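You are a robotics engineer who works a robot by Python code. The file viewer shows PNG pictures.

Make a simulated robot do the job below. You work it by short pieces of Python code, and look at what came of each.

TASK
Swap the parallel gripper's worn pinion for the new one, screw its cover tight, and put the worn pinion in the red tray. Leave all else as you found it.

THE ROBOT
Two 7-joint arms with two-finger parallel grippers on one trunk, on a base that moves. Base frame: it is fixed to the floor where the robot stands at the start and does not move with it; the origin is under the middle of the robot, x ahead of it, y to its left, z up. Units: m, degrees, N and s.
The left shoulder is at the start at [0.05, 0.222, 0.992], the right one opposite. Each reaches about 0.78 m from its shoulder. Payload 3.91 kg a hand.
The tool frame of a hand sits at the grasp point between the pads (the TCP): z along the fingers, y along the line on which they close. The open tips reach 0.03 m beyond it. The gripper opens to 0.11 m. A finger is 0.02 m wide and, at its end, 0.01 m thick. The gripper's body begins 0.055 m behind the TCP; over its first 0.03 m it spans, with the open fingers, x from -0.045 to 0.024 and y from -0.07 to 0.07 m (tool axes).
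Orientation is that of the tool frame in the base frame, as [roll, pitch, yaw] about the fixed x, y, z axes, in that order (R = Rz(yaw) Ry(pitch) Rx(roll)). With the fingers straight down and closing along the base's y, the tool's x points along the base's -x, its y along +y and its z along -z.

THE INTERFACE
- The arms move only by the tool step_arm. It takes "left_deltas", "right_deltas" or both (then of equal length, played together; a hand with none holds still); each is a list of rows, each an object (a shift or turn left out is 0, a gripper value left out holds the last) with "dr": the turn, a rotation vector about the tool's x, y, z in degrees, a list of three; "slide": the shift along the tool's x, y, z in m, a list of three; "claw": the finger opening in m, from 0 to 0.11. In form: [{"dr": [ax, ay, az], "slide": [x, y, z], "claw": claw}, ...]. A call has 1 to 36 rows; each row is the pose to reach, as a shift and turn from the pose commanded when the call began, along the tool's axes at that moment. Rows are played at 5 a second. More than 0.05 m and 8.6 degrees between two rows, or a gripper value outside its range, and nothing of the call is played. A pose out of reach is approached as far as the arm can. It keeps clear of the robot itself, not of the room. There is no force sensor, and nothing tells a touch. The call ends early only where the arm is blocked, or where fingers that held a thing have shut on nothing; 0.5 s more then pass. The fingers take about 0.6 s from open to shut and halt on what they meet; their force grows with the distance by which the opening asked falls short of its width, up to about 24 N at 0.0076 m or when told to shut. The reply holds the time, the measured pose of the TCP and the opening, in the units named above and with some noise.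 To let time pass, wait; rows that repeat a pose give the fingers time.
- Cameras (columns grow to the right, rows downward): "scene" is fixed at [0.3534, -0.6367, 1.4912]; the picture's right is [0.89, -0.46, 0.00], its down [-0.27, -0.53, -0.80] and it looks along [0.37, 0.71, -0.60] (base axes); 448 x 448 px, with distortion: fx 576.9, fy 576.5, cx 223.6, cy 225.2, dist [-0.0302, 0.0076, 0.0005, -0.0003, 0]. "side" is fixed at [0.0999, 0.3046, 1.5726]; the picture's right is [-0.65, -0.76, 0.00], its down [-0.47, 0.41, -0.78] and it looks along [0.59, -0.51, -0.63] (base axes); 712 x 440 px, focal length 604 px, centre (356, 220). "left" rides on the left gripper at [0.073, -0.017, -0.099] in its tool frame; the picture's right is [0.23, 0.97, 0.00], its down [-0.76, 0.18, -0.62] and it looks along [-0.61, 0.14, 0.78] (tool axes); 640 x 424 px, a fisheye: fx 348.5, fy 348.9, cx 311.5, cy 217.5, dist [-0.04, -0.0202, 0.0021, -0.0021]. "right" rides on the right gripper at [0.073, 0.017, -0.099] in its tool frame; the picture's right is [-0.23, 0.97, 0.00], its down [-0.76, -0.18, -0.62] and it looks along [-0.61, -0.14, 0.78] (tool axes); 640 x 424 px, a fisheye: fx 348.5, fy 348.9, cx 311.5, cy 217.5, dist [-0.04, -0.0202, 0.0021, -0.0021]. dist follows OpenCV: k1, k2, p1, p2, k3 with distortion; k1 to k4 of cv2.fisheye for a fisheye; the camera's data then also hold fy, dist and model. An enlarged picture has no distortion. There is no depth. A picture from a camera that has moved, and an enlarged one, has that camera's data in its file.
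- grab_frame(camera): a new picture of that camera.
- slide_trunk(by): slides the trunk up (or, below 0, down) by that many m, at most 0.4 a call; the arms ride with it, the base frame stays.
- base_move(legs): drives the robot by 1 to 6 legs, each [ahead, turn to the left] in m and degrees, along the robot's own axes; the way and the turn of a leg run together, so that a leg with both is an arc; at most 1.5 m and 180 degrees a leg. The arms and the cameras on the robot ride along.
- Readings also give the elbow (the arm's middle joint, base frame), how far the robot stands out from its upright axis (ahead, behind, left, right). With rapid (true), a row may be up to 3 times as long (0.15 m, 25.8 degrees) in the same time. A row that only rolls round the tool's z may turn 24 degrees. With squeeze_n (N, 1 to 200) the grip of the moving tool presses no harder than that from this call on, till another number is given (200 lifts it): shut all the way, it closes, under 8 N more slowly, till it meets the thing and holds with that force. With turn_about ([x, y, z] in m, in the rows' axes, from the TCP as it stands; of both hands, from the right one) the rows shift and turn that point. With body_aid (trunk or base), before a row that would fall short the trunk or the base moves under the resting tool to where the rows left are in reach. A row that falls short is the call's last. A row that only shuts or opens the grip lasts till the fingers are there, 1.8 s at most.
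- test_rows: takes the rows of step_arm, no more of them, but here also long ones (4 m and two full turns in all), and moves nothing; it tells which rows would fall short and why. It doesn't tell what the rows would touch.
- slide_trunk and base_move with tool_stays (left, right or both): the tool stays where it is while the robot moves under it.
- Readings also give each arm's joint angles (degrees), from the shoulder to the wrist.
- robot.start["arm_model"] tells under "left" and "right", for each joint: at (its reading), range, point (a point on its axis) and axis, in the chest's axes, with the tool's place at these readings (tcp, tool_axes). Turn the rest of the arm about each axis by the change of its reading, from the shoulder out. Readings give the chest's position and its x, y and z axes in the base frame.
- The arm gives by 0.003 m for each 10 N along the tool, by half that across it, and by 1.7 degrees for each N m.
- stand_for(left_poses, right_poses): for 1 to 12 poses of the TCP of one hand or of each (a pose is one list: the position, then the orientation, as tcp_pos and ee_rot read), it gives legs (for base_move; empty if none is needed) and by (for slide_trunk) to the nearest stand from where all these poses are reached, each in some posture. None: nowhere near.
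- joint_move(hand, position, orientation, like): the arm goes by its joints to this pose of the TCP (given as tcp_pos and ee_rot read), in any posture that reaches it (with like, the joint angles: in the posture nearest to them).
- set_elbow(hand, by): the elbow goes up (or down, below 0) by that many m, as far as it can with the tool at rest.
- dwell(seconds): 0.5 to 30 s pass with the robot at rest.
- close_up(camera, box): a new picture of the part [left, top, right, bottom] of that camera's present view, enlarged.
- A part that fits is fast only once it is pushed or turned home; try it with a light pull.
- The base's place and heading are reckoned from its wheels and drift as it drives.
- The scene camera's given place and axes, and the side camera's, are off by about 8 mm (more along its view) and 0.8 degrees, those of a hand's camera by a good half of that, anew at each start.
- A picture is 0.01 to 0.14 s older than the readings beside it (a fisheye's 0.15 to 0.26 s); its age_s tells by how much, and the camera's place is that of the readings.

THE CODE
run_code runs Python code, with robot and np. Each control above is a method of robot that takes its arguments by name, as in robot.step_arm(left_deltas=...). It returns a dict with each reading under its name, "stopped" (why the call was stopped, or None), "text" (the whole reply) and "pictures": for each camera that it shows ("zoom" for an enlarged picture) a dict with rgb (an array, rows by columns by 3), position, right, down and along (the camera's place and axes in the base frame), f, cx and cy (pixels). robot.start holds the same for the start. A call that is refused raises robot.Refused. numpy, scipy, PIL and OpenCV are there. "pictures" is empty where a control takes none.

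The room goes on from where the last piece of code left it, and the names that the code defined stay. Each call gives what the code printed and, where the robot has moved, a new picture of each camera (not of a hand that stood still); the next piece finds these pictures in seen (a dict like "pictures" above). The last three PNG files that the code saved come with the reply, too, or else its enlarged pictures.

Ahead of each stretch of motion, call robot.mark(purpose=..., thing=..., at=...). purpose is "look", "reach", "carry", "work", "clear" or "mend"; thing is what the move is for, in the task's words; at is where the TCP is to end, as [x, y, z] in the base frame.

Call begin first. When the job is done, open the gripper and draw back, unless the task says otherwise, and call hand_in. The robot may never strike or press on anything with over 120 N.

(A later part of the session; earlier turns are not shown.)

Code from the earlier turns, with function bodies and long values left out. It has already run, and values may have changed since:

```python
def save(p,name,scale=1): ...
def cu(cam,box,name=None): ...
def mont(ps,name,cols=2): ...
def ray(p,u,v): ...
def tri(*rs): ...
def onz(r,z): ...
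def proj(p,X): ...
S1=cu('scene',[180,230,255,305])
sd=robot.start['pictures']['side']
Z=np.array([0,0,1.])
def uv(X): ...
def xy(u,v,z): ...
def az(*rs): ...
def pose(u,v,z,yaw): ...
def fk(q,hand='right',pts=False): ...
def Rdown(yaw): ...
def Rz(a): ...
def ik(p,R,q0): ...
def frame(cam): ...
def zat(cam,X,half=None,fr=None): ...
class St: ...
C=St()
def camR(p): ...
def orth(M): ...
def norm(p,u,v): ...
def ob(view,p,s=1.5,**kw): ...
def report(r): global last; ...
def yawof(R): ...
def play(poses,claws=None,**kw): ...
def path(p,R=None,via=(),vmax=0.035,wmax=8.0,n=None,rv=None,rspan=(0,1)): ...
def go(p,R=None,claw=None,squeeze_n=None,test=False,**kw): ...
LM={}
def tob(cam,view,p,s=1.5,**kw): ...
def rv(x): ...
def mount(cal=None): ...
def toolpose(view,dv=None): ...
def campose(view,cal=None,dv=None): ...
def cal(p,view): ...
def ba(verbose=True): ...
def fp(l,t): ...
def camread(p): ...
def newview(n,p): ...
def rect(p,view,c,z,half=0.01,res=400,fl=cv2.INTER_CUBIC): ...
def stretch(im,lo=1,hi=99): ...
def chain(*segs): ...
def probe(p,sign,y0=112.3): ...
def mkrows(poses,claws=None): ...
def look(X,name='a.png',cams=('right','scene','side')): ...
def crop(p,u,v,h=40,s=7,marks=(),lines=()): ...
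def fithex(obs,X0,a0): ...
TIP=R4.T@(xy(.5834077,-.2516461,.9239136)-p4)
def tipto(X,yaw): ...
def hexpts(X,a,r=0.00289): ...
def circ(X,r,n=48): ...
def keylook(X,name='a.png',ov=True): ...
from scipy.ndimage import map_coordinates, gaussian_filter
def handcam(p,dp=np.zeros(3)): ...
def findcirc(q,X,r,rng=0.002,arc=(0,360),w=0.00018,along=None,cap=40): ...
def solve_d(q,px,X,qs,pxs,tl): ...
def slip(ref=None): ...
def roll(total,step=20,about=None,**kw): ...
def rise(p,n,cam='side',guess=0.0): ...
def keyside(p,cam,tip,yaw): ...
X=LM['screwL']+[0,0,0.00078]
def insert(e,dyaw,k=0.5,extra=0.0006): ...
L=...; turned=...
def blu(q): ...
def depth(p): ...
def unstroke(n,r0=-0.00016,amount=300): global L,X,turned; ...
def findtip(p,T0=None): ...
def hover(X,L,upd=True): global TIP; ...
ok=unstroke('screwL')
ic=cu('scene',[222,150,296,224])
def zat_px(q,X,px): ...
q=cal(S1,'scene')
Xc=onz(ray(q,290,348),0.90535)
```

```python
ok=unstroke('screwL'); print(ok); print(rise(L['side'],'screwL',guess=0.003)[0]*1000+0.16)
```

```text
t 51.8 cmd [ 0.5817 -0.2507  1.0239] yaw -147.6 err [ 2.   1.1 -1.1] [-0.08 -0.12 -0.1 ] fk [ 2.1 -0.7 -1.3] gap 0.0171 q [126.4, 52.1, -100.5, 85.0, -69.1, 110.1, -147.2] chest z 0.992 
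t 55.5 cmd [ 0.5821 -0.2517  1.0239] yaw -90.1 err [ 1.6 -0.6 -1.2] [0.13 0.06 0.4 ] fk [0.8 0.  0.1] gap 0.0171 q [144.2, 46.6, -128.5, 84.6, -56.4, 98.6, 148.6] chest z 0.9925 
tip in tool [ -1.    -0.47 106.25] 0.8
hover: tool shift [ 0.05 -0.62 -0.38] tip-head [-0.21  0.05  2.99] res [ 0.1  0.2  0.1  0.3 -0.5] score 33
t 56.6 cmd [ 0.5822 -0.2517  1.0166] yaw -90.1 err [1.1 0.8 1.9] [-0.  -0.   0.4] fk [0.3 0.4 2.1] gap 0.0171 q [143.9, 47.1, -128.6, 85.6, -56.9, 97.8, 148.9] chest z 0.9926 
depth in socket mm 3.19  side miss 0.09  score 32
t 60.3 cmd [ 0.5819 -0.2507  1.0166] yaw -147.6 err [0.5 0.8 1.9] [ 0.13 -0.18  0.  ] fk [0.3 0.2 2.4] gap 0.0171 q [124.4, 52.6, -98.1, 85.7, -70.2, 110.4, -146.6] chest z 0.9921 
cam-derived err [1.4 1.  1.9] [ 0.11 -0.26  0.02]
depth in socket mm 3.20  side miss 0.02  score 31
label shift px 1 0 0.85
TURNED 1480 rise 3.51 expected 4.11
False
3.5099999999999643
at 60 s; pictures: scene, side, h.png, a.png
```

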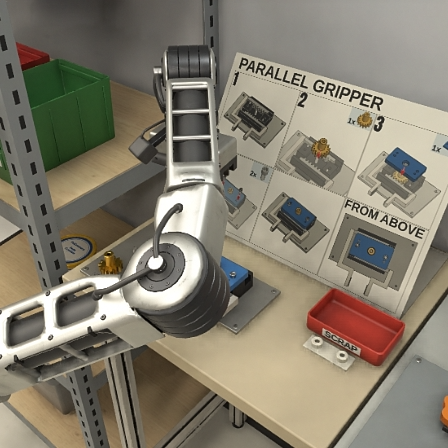

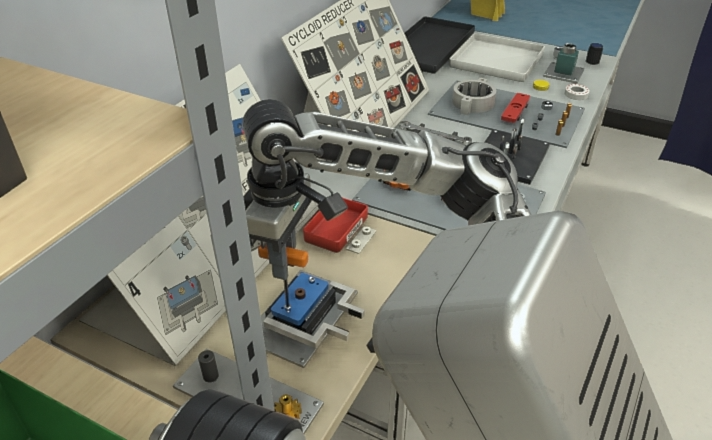

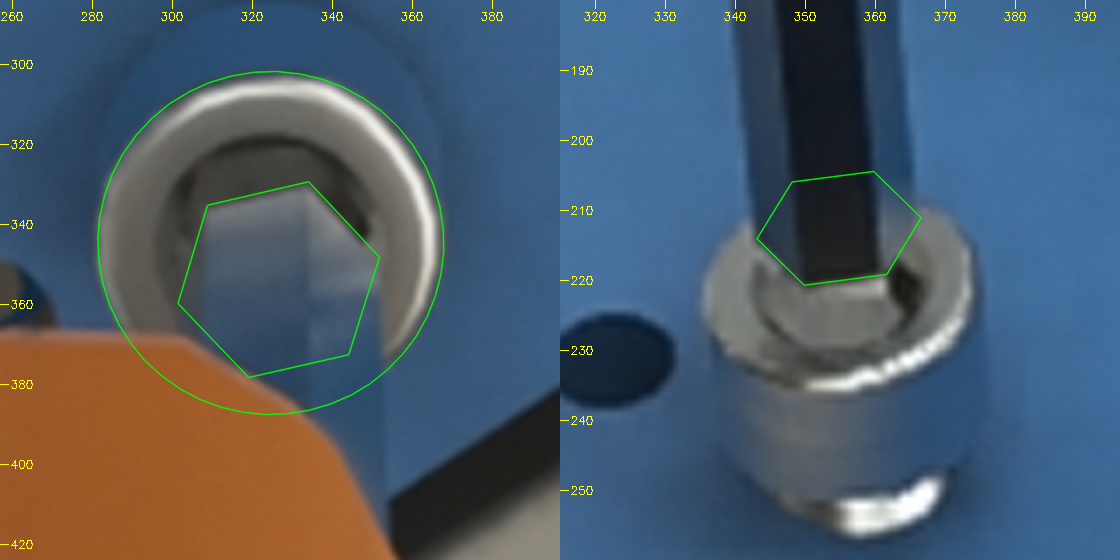

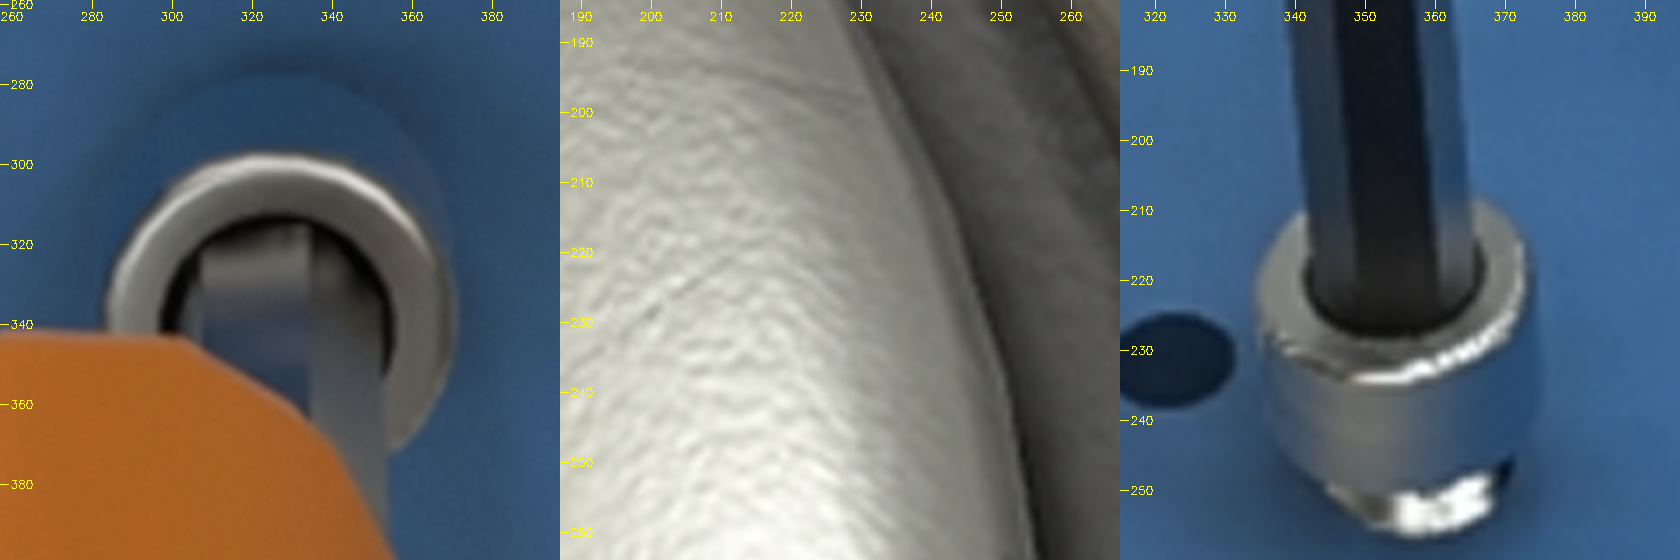

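```python
def tiprows(seq,**kw):
    """seq: (tip position commanded, yaw change from now)"""
    t0=C.p+C.R@TIP
    rows=[{'slide':[round(float(x),6) for x in C.R.T@(t-t0)],'dr':[0,0,round(float(-a),3)]} for t,a in seq]
    r=robot.step_arm(right_deltas=rows,turn_about=[float(x) for x in TIP],**kw)
    C.R=orth(C.R@Rz(-seq[-1][1])); C.p=seq[-1][0]-C.R@TIP; report(r)
    if r['stopped']: print(r['text']); raise RuntimeError('stopped')
    return r
def keyover(tgt,dyaw,lift=0.009):
    t0=C.p+C.R@TIP; seq=[(t0+[0,0,z],0) for z in (0.002,0.006,lift)]
    t1=seq[-1][0]; sg=np.sign(dyaw); n=7; a=0
    for i in range(1,n+1):
        f=0.5-0.5*np.cos(np.pi*i/n); a+=sg*min(8.2 if i>1 else 4,abs(dyaw)/n)
        seq.append((t1+(tgt-t1)*f+[0,0,0.005*np.sin(np.pi*i/n)],a))
    rem=dyaw-a
    if abs(rem)>0.01:
        m=int(np.ceil(abs(rem)/23+1.3)); w=np.ones(m); w[0]=0.65; w[-1]=0.35
        if m>2: w[-2]=0.7
        for c in np.cumsum(w)/w.sum(): seq.append((tgt,a+rem*c))
    return tiprows(seq)
X=LM['screwR'].copy(); BIAS=xy(-.0004,.0001,0)
robot.mark(purpose="carry",thing="hex key to the cover's right screw",at=[float(x) for x in X+[0,0,0.109]])
r=keyover(X+BIAS+[0,0,0.003],-280)
L=look(X,'a.png'); e,dp=hover(X,L)
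```

```text
t 65.0 cmd [ 0.5825 -0.3202  1.0203] yaw -67.6 err [-0.9  0.6 -0.5] [-0.2 -0.2  0.2] fk [-0.6  0.1 -0.3] gap 0.0171 q [146.5, 54.3, -131.0, 82.9, -61.9, 102.0, 118.0] chest z 0.993 
tip in tool [  0.34  -0.21 106.25] 0.85
hover: tool shift [-1.23  0.35 -3.29] tip-head [-1.46 -1.02 -0.29] res [ 1.4  2.   0.7  3.7 -4.7] score 31
at 65 s; pictures: scene, right, side, a.png, h.png
```

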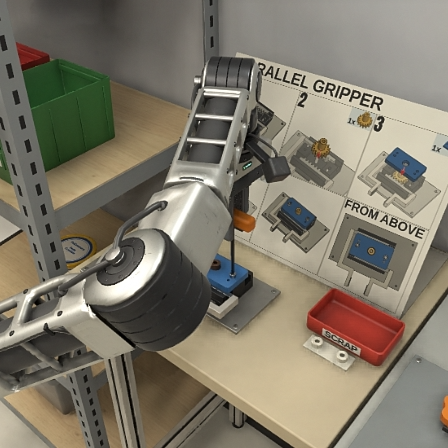

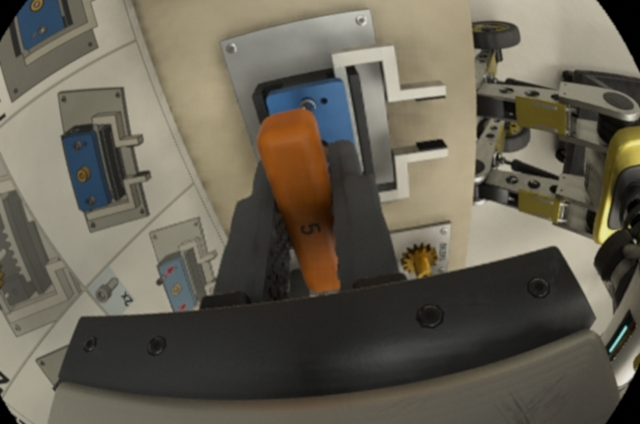

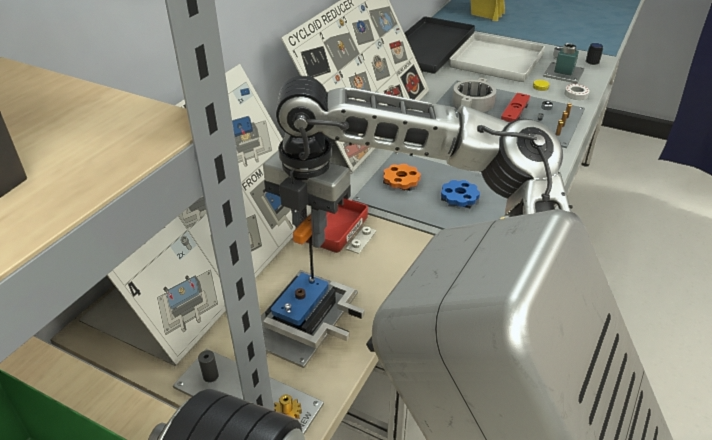

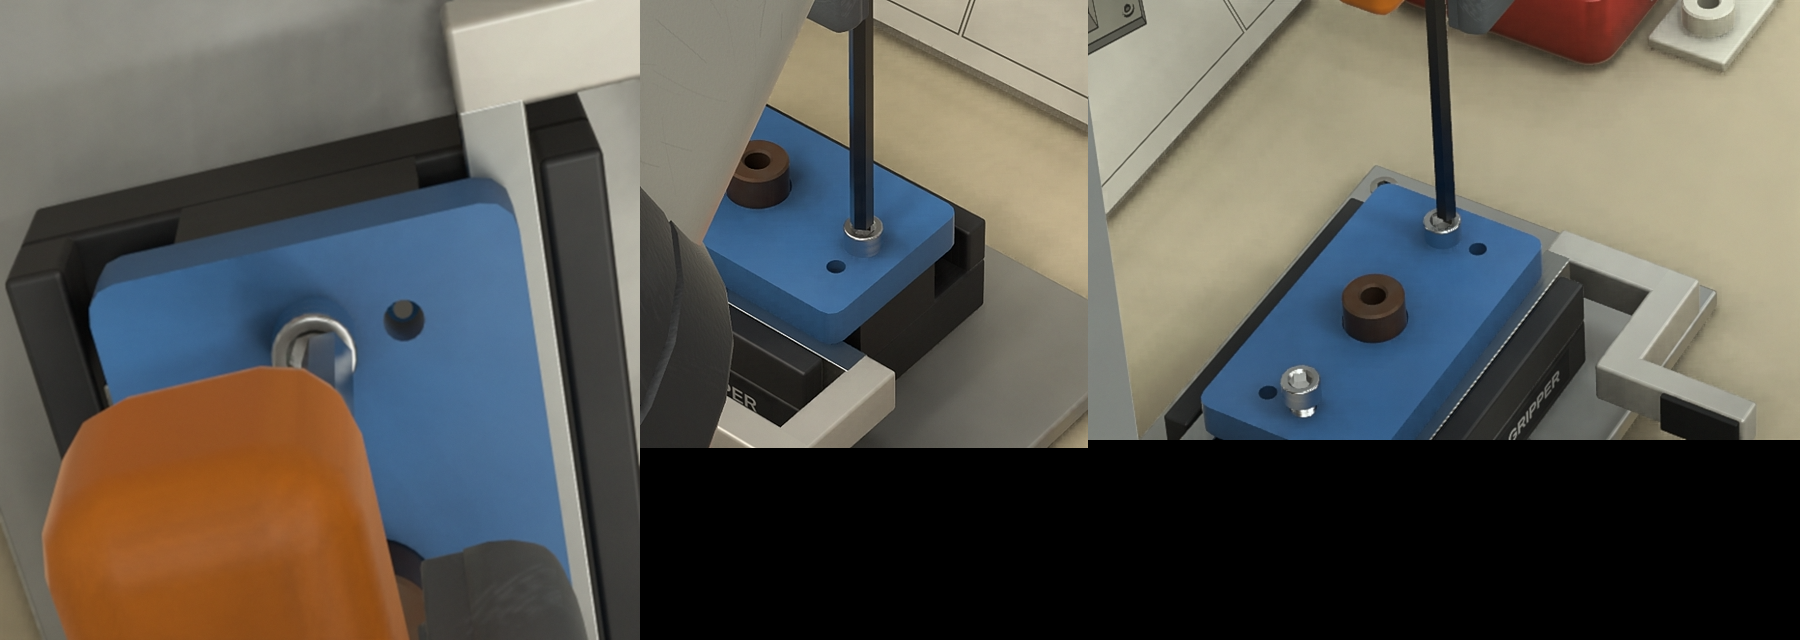

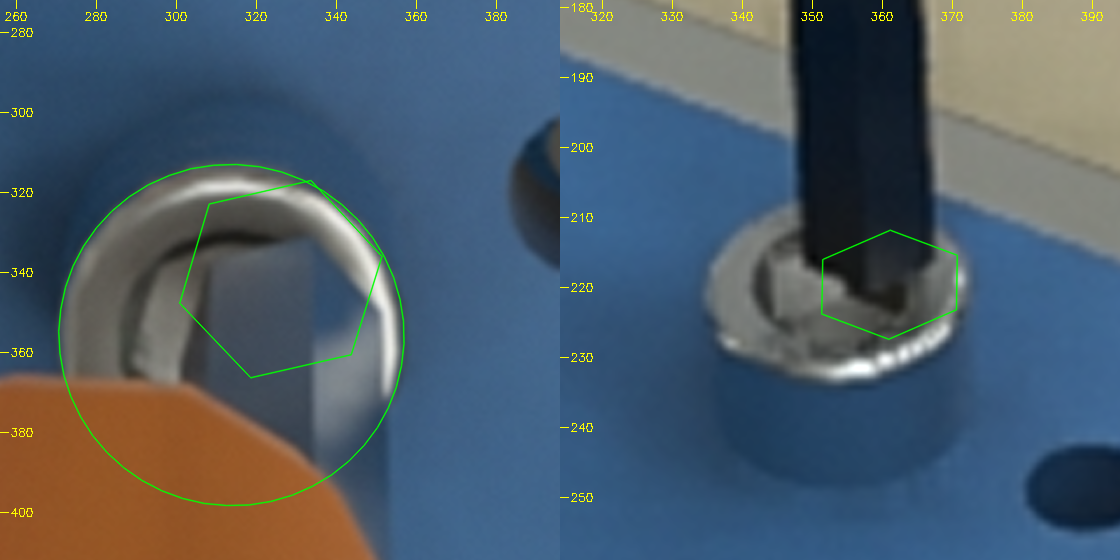

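```python
TIP=np.array([-0.001,-0.00047,0.10625])
def findtip(p,T0=None):
    T0=TIP if T0 is None else T0
    q=cal(p,'tool'); im=gaussian_filter(np.asarray(p['rgb']).astype(float),(0.7,0.7,0))
    im=np.concatenate([im*0.5,3*(im[...,2:]-im[...,:1])],2)
    H=hexpts(np.zeros(3),-90)[:4]; pts=[];nn=[]
    for a,b in ((H[1],H[2]),(H[2],H[3])):
        m=(a+b)/2; m/=np.linalg.norm(m)
        for t in np.linspace(0.08,0.92,14): pts.append(a+(b-a)*t); nn.append(m)
    for a in H[1:]:
        for z in np.linspace(0.0005,0.007,8): pts.append(a-[0,0,z]); nn.append(np.array([-0.226,0.974,0]))
    pts=np.array(pts);nn=np.array(nn)
    g=np.arange(-0.0007,0.00071,0.000035); cs=T0+np.array([[a,b,0] for a in g for b in g]); o=[]
    for s in (-1,1):
        px=proj(q,(cs[:,None]+(pts+s*0.00014*nn)[None]).reshape(-1,3))
        o.append(np.stack([map_coordinates(im[...,k],[px[:,1],px[:,0]],order=1) for k in range(4)],-1).reshape(len(cs),-1,4))
    s=np.tanh(np.linalg.norm(o[0]-o[1],axis=2)/20).mean(1)-0.08*(np.linalg.norm(cs-T0,axis=1)/0.0007)**2; return cs[s.argmax()],s.max()
e,dp=hover(X,L)
```

```text
tip in tool [ -1.11  -0.54 106.25] 0.96
hover: tool shift [-1.55 -0.47 -1.26] tip-head [-1.45 -0.4   1.75] res [ 0.5  0.8  0.3  1.4 -1.8] score 31
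at 65 s; pictures: h.png
```

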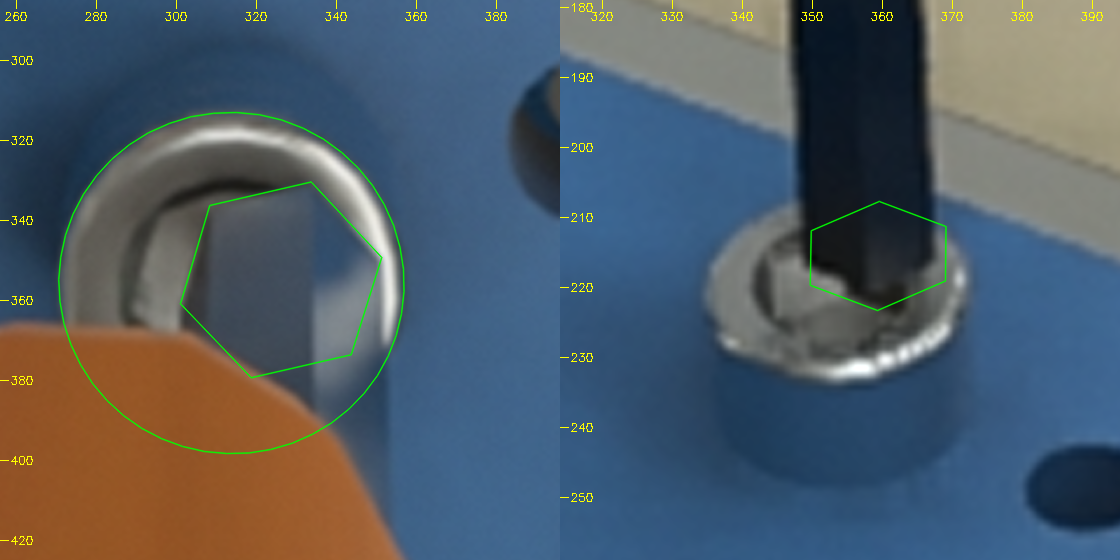

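```python
TIP=np.array([-0.0013,-0.0005,0.10625])
robot.mark(purpose="work",thing="unscrew the cover's right screw with the hex key",at=[float(x) for x in X+[0,0,0.102]])
p=C.p+xy(.0014,.0001,-0.0008)
r=play([(p,C.R)])
L=look(X,None); e,dp=hover(X,L,upd=False)
if np.hypot(e[0],e[1])<0.0008:
    insert(e,0,k=0.7,extra=0.0004)
    L=keylook(X,ov=False); dd=depth(L['right'])
```

```text
t 65.5 cmd [ 0.5839 -0.3201  1.0195] yaw -67.6 err [ 0.6 -0.8  0.1] [-0.1 -0.2  0.4] fk [-0.3  0.1  1. ] gap 0.0171 q [146.3, 54.1, -130.9, 82.5, -61.9, 101.9, 117.6] chest z 0.993 
tip in tool [ -1.2   -0.54 106.25] 0.92
hover: tool shift [-1.8  -0.16 -0.73] tip-head [-0.25  0.13  1.47] res [ 0.3  0.5  0.1  0.8 -1. ] score 32
t 66.7 cmd [ 0.5841 -0.3201  1.0132] yaw -67.6 err [-0.5  0.   0.9] [ 0.  -0.1 -0.1] fk [0.1 0.6 1.1] gap 0.0171 q [145.9, 54.5, -131.0, 83.1, -62.0, 101.3, 118.3] chest z 0.9919 
cam-derived err [-0.5  1.2  1.3] [ 0.04 -0.12 -0.13]
depth in socket mm 1.97  side miss 0.13  score 32
at 67 s; pictures: scene, right, side, h.png, a.png
```

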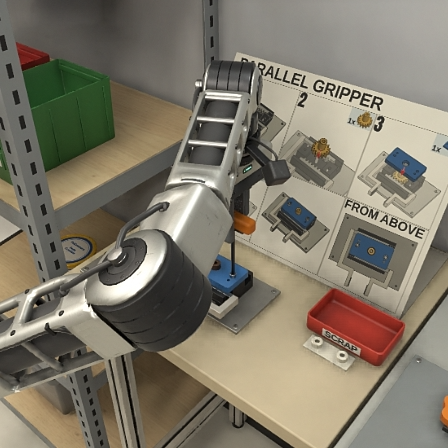

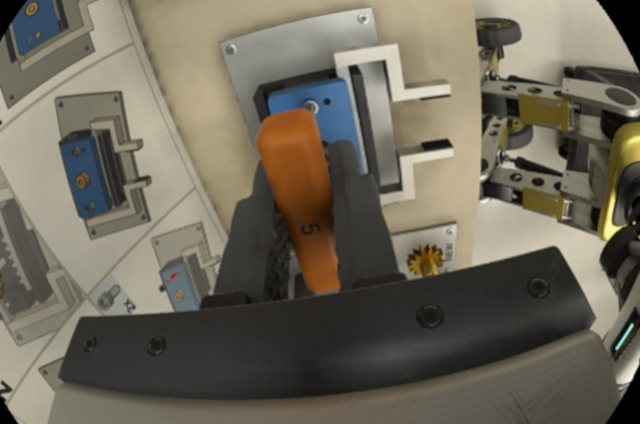

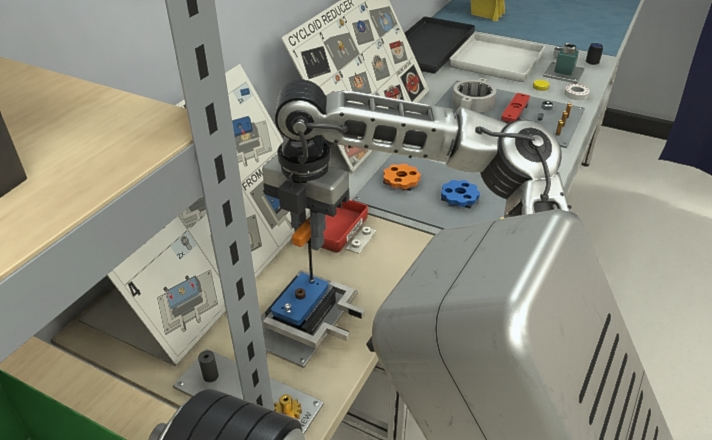

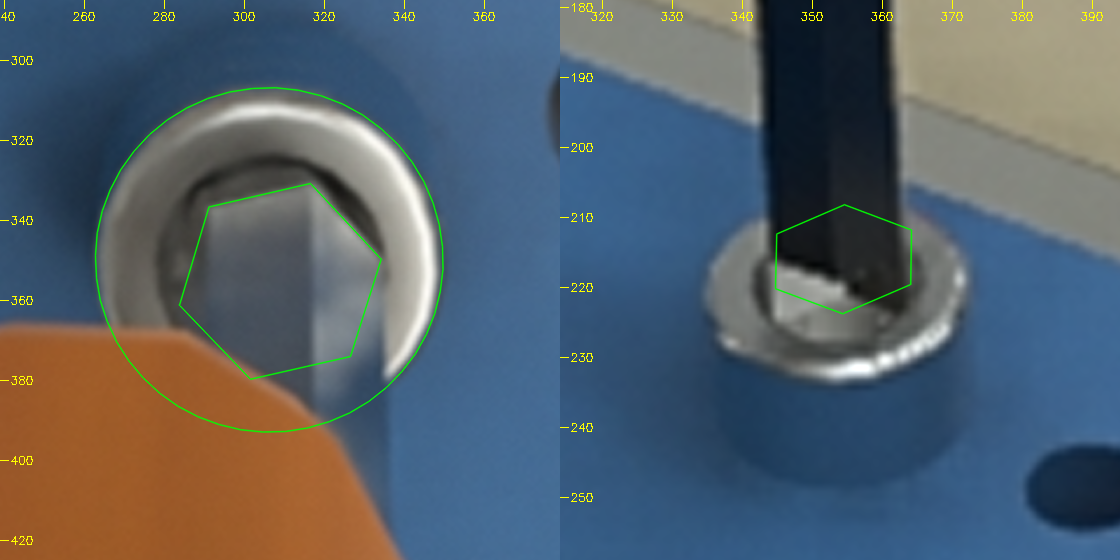

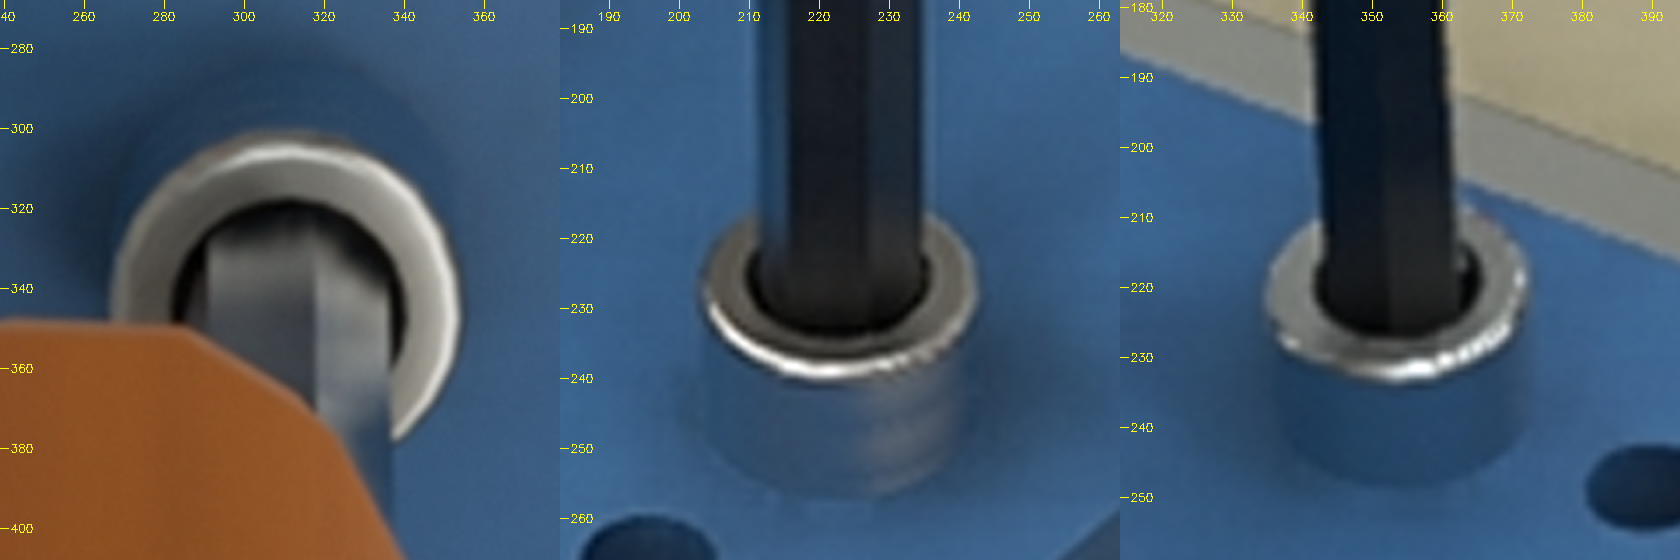

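```python
TIP=np.array([-0.0011,-0.0005,0.10625])
r0R=rise(L['side'],'screwR')[0]; print(r0R)
t0=C.p+C.R@TIP
an=np.cumsum([3,6,9,13,18,23,23,23,23,23,23,23,23,22,16,9]); an=an*280/an[-1]
r=tiprows([(t0,a) for a in an]); turned=280
L=keylook(X,ov=False); depth(L['right']); slip(); print('rise',(rise(L['side'],'screwR',guess=0.0005)[0]-r0R)*1000)
```

```text
-0.0002375000000000016
t 70.4 cmd [ 0.5834 -0.3187  1.0132] yaw -147.6 err [ 0.1 -0.3  1.4] [-0.1  -0.02  0.4 ] fk [0.3 0.6 1. ] gap 0.0171 q [128.4, 59.3, -103.8, 83.2, -72.8, 111.6, -157.5] chest z 0.9916 
cam-derived err [-0.5  1.5  1.1] [-0.16 -0.05  0.35]
depth in socket mm 3.62  side miss 0.55  score 32
label shift px 1 0 0.83
rise 0.8062499999998973
at 70 s; pictures: scene, right, side, a.png
```

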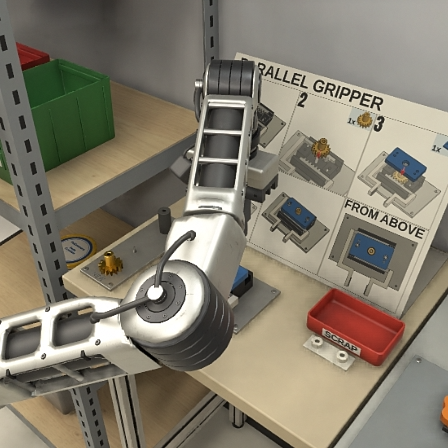

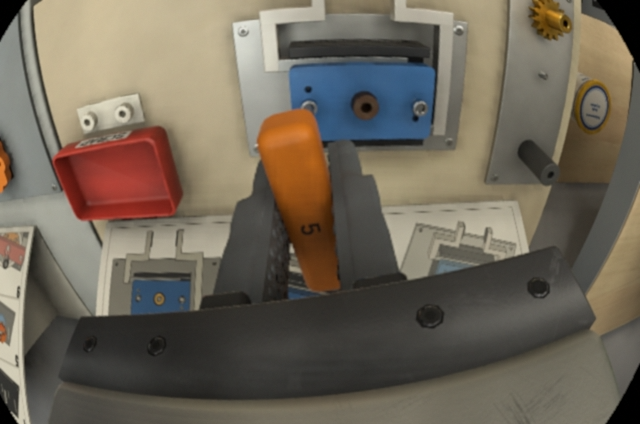

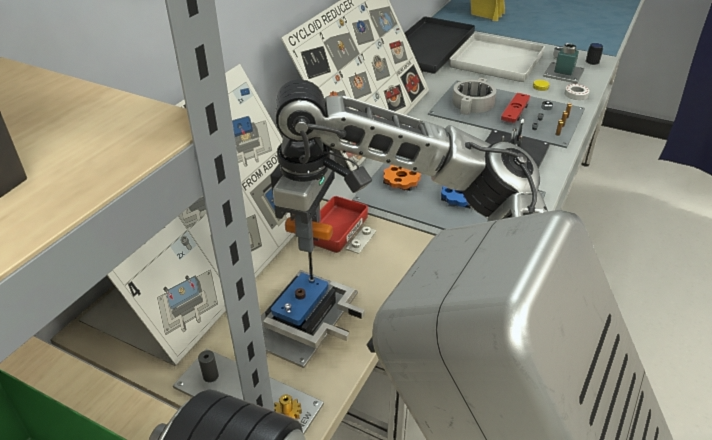

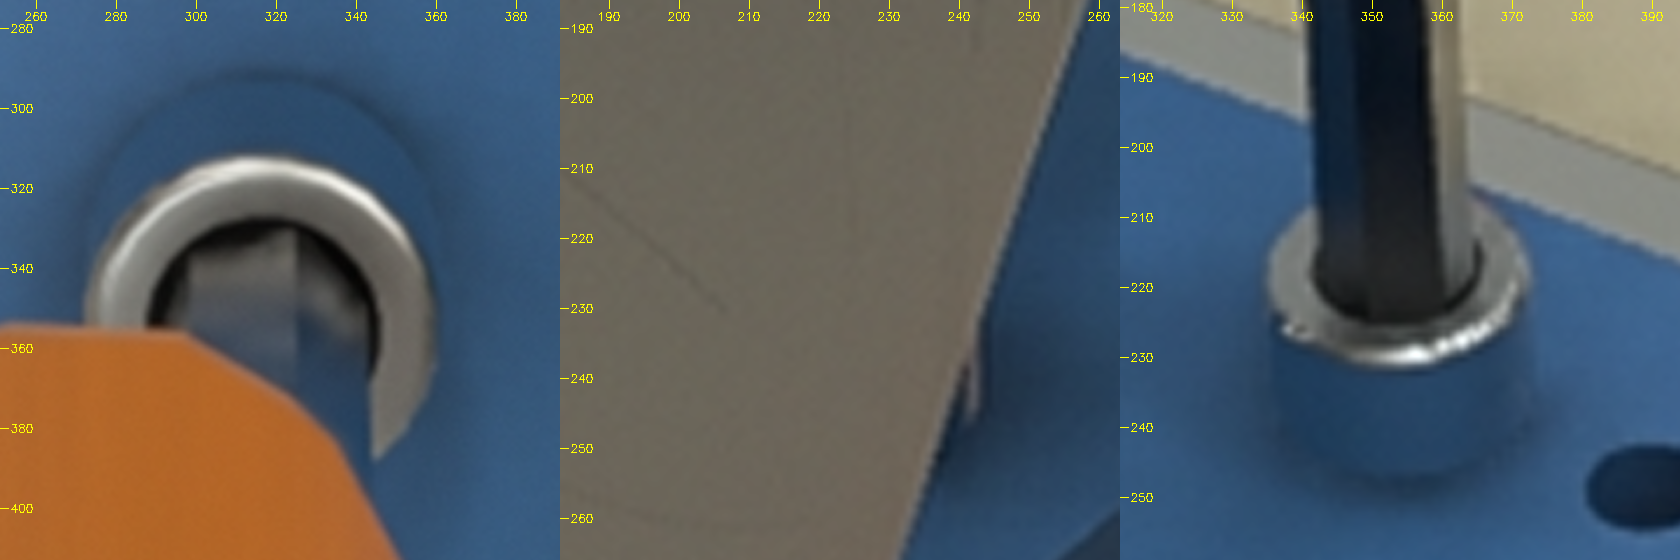

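```python
N1=cu('right',[60,65,166,171]);N2=cu('right',[220,10,390,160]);N3=cu('right',[395,15,565,195]); newview('v6',N1)
def windback(dyaw,lift=0.0078):
    t0=C.p+C.R@TIP; seq=[(t0+[0,0,z],0) for z in (0.003,0.0068,lift)]
    m=int(np.ceil(abs(dyaw)/23.5+2)); w=np.ones(m); w[0]=0.15;w[1]=0.7;w[-2]=0.75;w[-1]=0.4
    return tiprows(seq+[(seq[-1][0],dyaw*c) for c in np.cumsum(w)/w.sum()])
def enter(extra=0.0003):
    global L
    L=look(X,None,cams=('right','side')); e,dp=hover(X,L)
    if np.hypot(e[0],e[1])>0.0016: L=keylook(X,ov=False); return False
    insert(e,0,k=0.65,extra=extra)
    L=look(X,None,cams=('right',)); dd=depth(L['right'])
    if dd<0.0019: L=keylook(X,ov=False); return False
    return True
def unstroke(n,r0=-0.00016,amount=300,back=300):
    global X,L,turned
    X=LM[n]+[0,0,turned/360*0.001]
    windback(-back-2.5)
    if not enter(): return False
    roll(amount+2.5,step=23.5); turned+=amount
    L=keylook(X,ov=False); depth(L['right']); slip()
    h=rise(L['side'],n,guess=turned/360*0.001-0.0006)[0]-r0; print('TURNED',turned,'rise %.2f expected %.2f'%(h*1000,turned/360))
    return abs(h*1000-turned/360)<0.2
for i in range(3):
    ok=unstroke('screwR',r0R)
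    if not ok: break
print(ok)
mont([N1,N2,N3],'b.png',3)
```

```text
cam-derived err [-0.5  1.5  1.1] [-0.16 -0.05  0.35]
t 74.3 cmd [ 0.5837 -0.3199  1.021 ] yaw -90.1 err [-0.4  0.2  0. ] [-0.08 -0.19 -0.  ] fk [ 2.   0.3 -0.8] gap 0.0171 q [145.0, 54.5, -128.6, 82.0, -62.7, 103.0, 140.8] chest z 0.9907 
tip in tool [ -1.31  -0.92 106.25] 0.8
hover: tool shift [-0.67 -0.81  0.06] tip-head [ 1.24 -0.63  2.99] res [-0.  -0.  -0.  -0.1  0.1] score 32
t 75.5 cmd [ 0.5829 -0.3195  1.014 ] yaw -90.1 err [0.5 1.2 1.3] [-0.07 -0.19  0.4 ] fk [1.5 0.7 0.5] gap 0.0171 q [144.8, 55.1, -128.7, 83.2, -63.0, 102.4, 141.1] chest z 0.9907 
depth in socket mm 2.51  side miss 0.13  score 32
t 79.3 cmd [ 0.5828 -0.3179  1.014 ] yaw -147.6 err [-0.8 -0.8  2.4] [-0.23  0.16  0.2 ] fk [0.4 0.7 2.1] gap 0.0171 q [127.1, 59.3, -101.8, 83.0, -73.5, 112.6, -157.1] chest z 0.9926 
cam-derived err [-0.9  0.8  2. ] [-0.25  0.29  0.27]
depth in socket mm 4.45  side miss 0.10  score 31
label shift px 1 0 0.82
TURNED 580 rise 1.53 expected 1.61
t 83.3 cmd [ 0.5829 -0.3195  1.0218] yaw -90.1 err [ 0.4  0.2 -1. ] [-0.19  0.08 -0.1 ] fk [ 1.2  0.4 -1.5] gap 0.0171 q [145.9, 54.0, -130.1, 82.1, -61.9, 102.6, 140.7] chest z 0.991 
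tip in tool [ -1.87  -1.03 106.25] 0.72
hover: tool shift [-0.48 -0.06  0.59] tip-head [0.65 0.89 3.56] res [-0.2 -0.3 -0.1 -0.5  0.8] score 32
t 84.5 cmd [ 0.5825 -0.32    1.0149] yaw -90.1 err [0.9 0.5 0.9] [-0.22 -0.02  0.1 ] fk [ 1.   1.  -0.1] gap 0.0171 q [145.6, 54.5, -130.3, 83.0, -62.3, 102.0, 140.8] chest z 0.9911 
depth in socket mm 2.36  side miss 0.09  score 30
t 88.2 cmd [ 0.5821 -0.318   1.0149] yaw -147.6 err [0.5 0.3 1.9] [-0.31  0.04  0.1 ] fk [1.3 0.7 0.8] gap 0.0171 q [128.0, 59.1, -102.9, 83.0, -73.1, 112.3, -157.1] chest z 0.9911 
cam-derived err [1.1 0.  1. ] [-0.42  0.2   0.14]
depth in socket mm 3.70  side miss 0.24  score 30
label shift px 1 0 0.83
TURNED 880 rise 2.34 expected 2.44
t 92.3 cmd [ 0.5825 -0.32    1.0227] yaw -90.1 err [ 0.9  0.8 -1.5] [-0.09  0.04 -0.1 ] fk [ 1.6  0.9 -1.6] gap 0.0171 q [145.5, 54.1, -129.4, 81.9, -62.2, 103.0, 140.8] chest z 0.9908 
tip in tool [ -2.15  -1.17 106.25] 0.82
hover: tool shift [-0.19 -0.48  0.3 ] tip-head [0.87 0.2  3.27] res [-0.1 -0.2 -0.1 -0.3  0.4] score 32
t 93.4 cmd [ 0.5819 -0.3202  1.0157] yaw -90.1 err [1.1 0.6 0.1] [-0.13 -0.06  0.  ] fk [ 1.2  0.9 -0.4] gap 0.0171 q [145.3, 54.8, -129.5, 83.1, -62.7, 102.3, 141.2] chest z 0.9908 
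depth in socket mm 1.80  side miss 0.12  score 29
cam-derived err [1.7 1.4 1.5] [-0.21 -0.   -0.12]
False
at 93 s; pictures: scene, right, side, h.png, a.png, b.png
```

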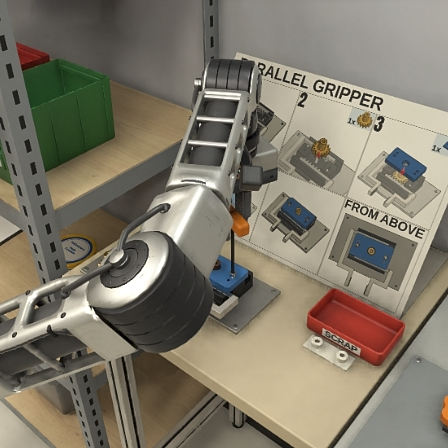

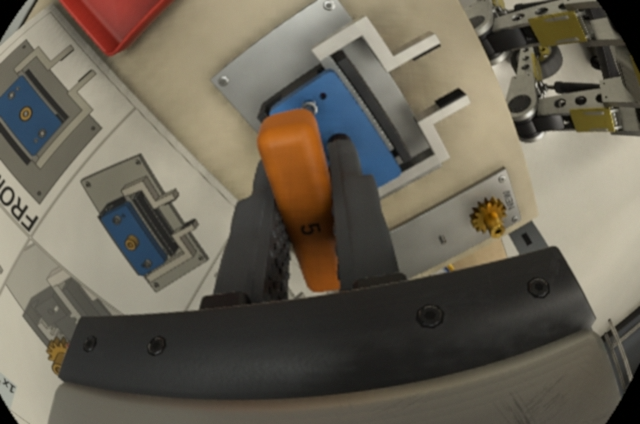

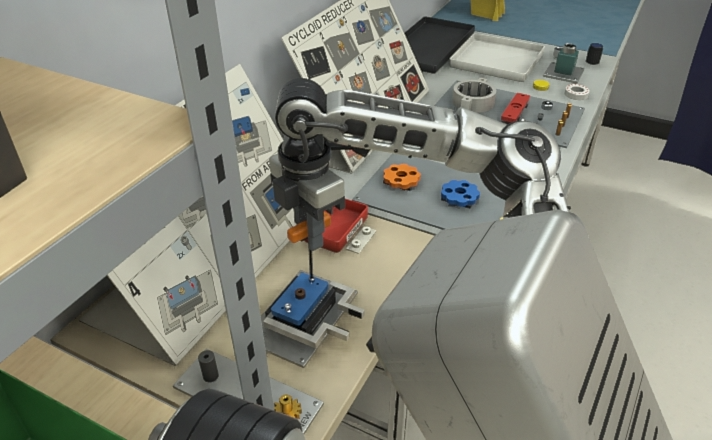

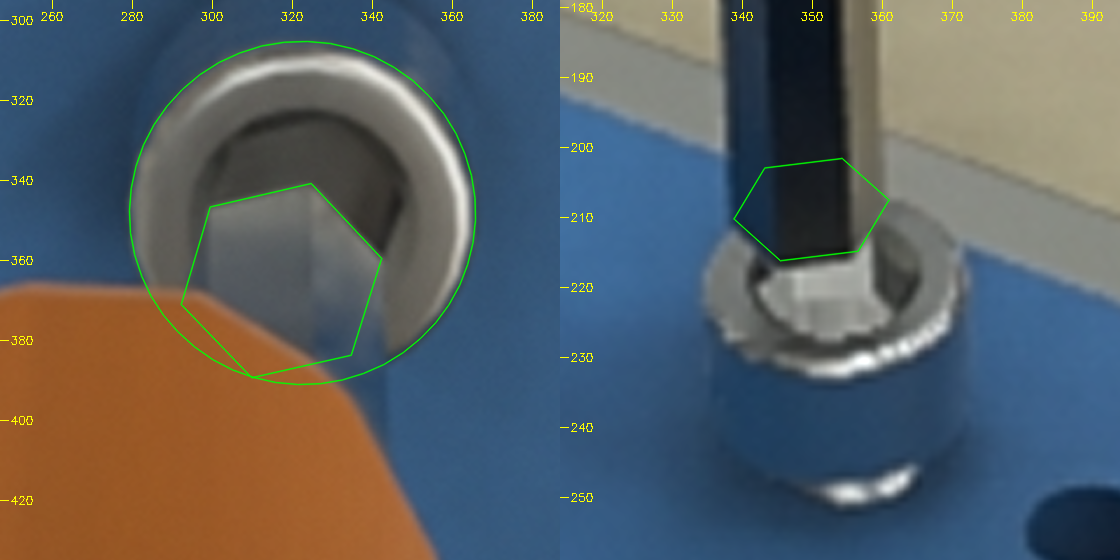

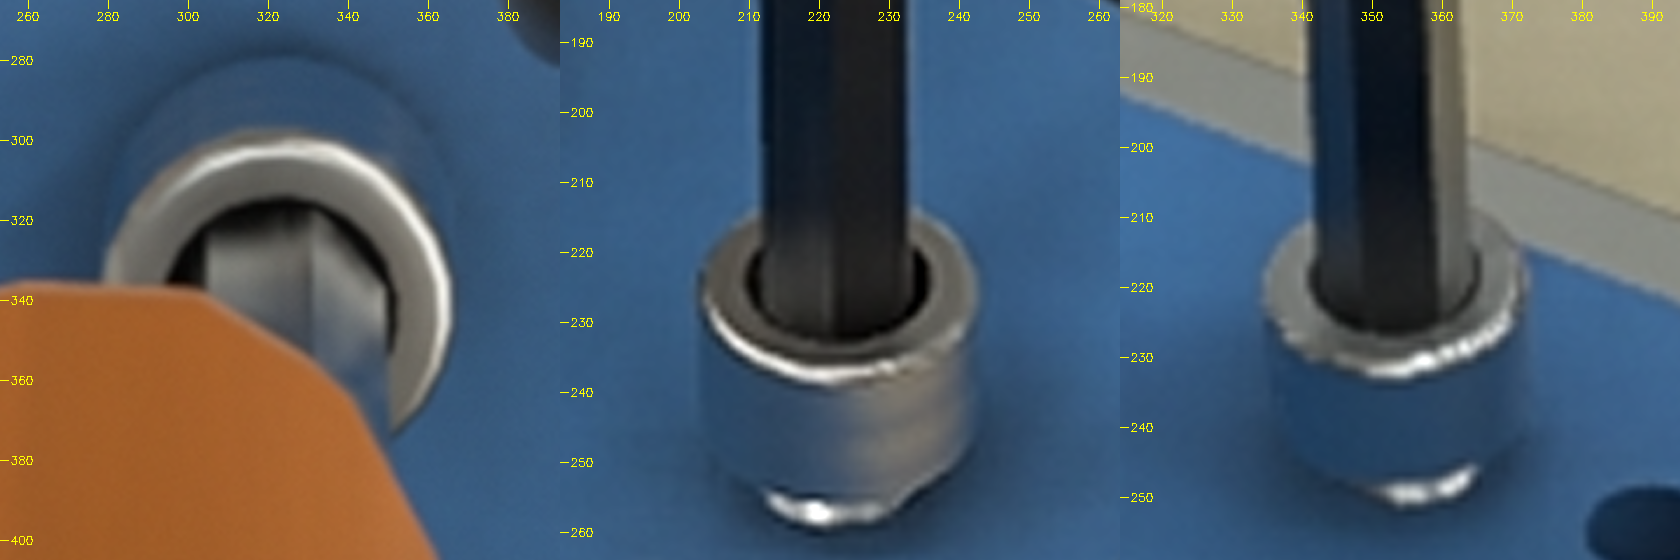

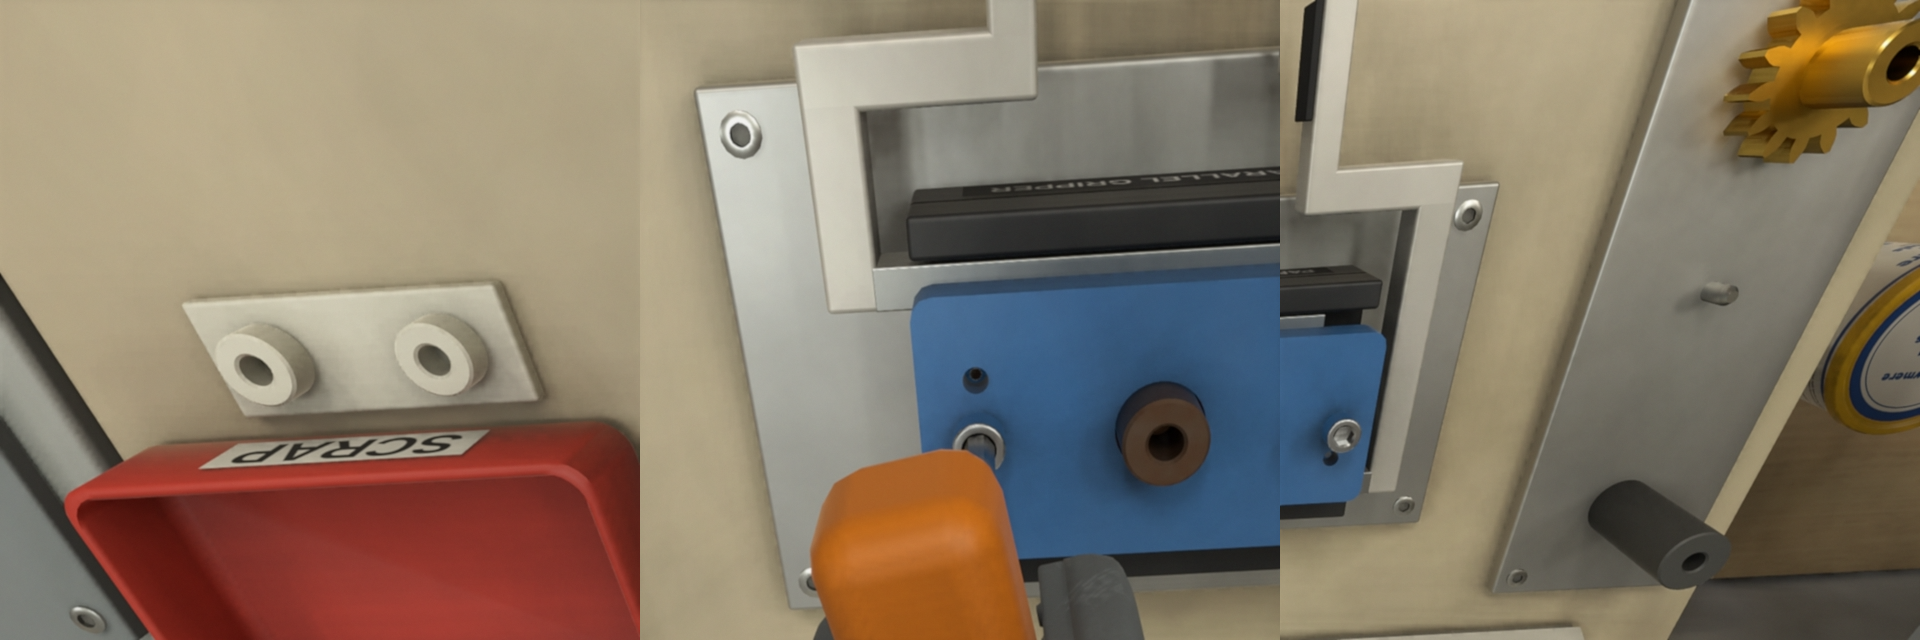

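```python
ob('v6',N1,holdR=(255,369),holdL=(432,359)); ob('v6',N2,baseNR=(100,135),dowR=(335,380),hub=(526,442)); ob('v6',N3,baseNL=(189,215),baseFL=(125,506),nFR=(238,577),keyhole=(413,562))
def roll2(total,about,step=23.5):
    return roll(total,step=step,about=np.array(about))
r=roll2(302.5,[-0.0011,-0.0007,0.10625]); turned+=300
L=look(X,None,cams=('right','side')); h=rise(L['side'],'screwR',guess=0.0028)[0]-r0R; print('rise',h*1000,turned/360)
if abs(h*1000-turned/360)<0.25:
    X=LM['screwR']+[0,0,turned/360*0.001]; TIP=np.array([-0.0016,-0.001,0.10625])
    windback(-242.5)
    L=look(X,None,cams=('right','side')); e,dp=hover(X,L)
```

```text
t 97.1 cmd [ 0.5818 -0.3189  1.0157] yaw -147.6 err [1.4 0.7 0.9] [-0.  -0.   0.2] fk [ 1.1 -0.1  0.6] gap 0.0171 q [127.4, 59.3, -101.8, 82.8, -73.4, 112.7, -157.1] chest z 0.9906 
rise 3.2250000000000334 3.2777777777777777
t 100.7 cmd [ 0.5837 -0.3215  1.0235] yaw -30.1 err [ 1.4  0.3 -0.8] [ 0.06 -0.08 -0.  ] fk [ 0.8  0.2 -0.9] gap 0.0171 q [143.5, 55.1, -125.9, 81.5, -63.8, 104.4, 81.0] chest z 0.9911 
tip in tool [ -1.95  -0.69 106.25] 0.88
hover: tool shift [-0.04 -0.7  -0.51] tip-head [-0.33 -0.75  2.46] res [ 1.   1.4  0.1  2.5 -0.7] score 29
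at 101 s; pictures: scene, right, side, h.png
```

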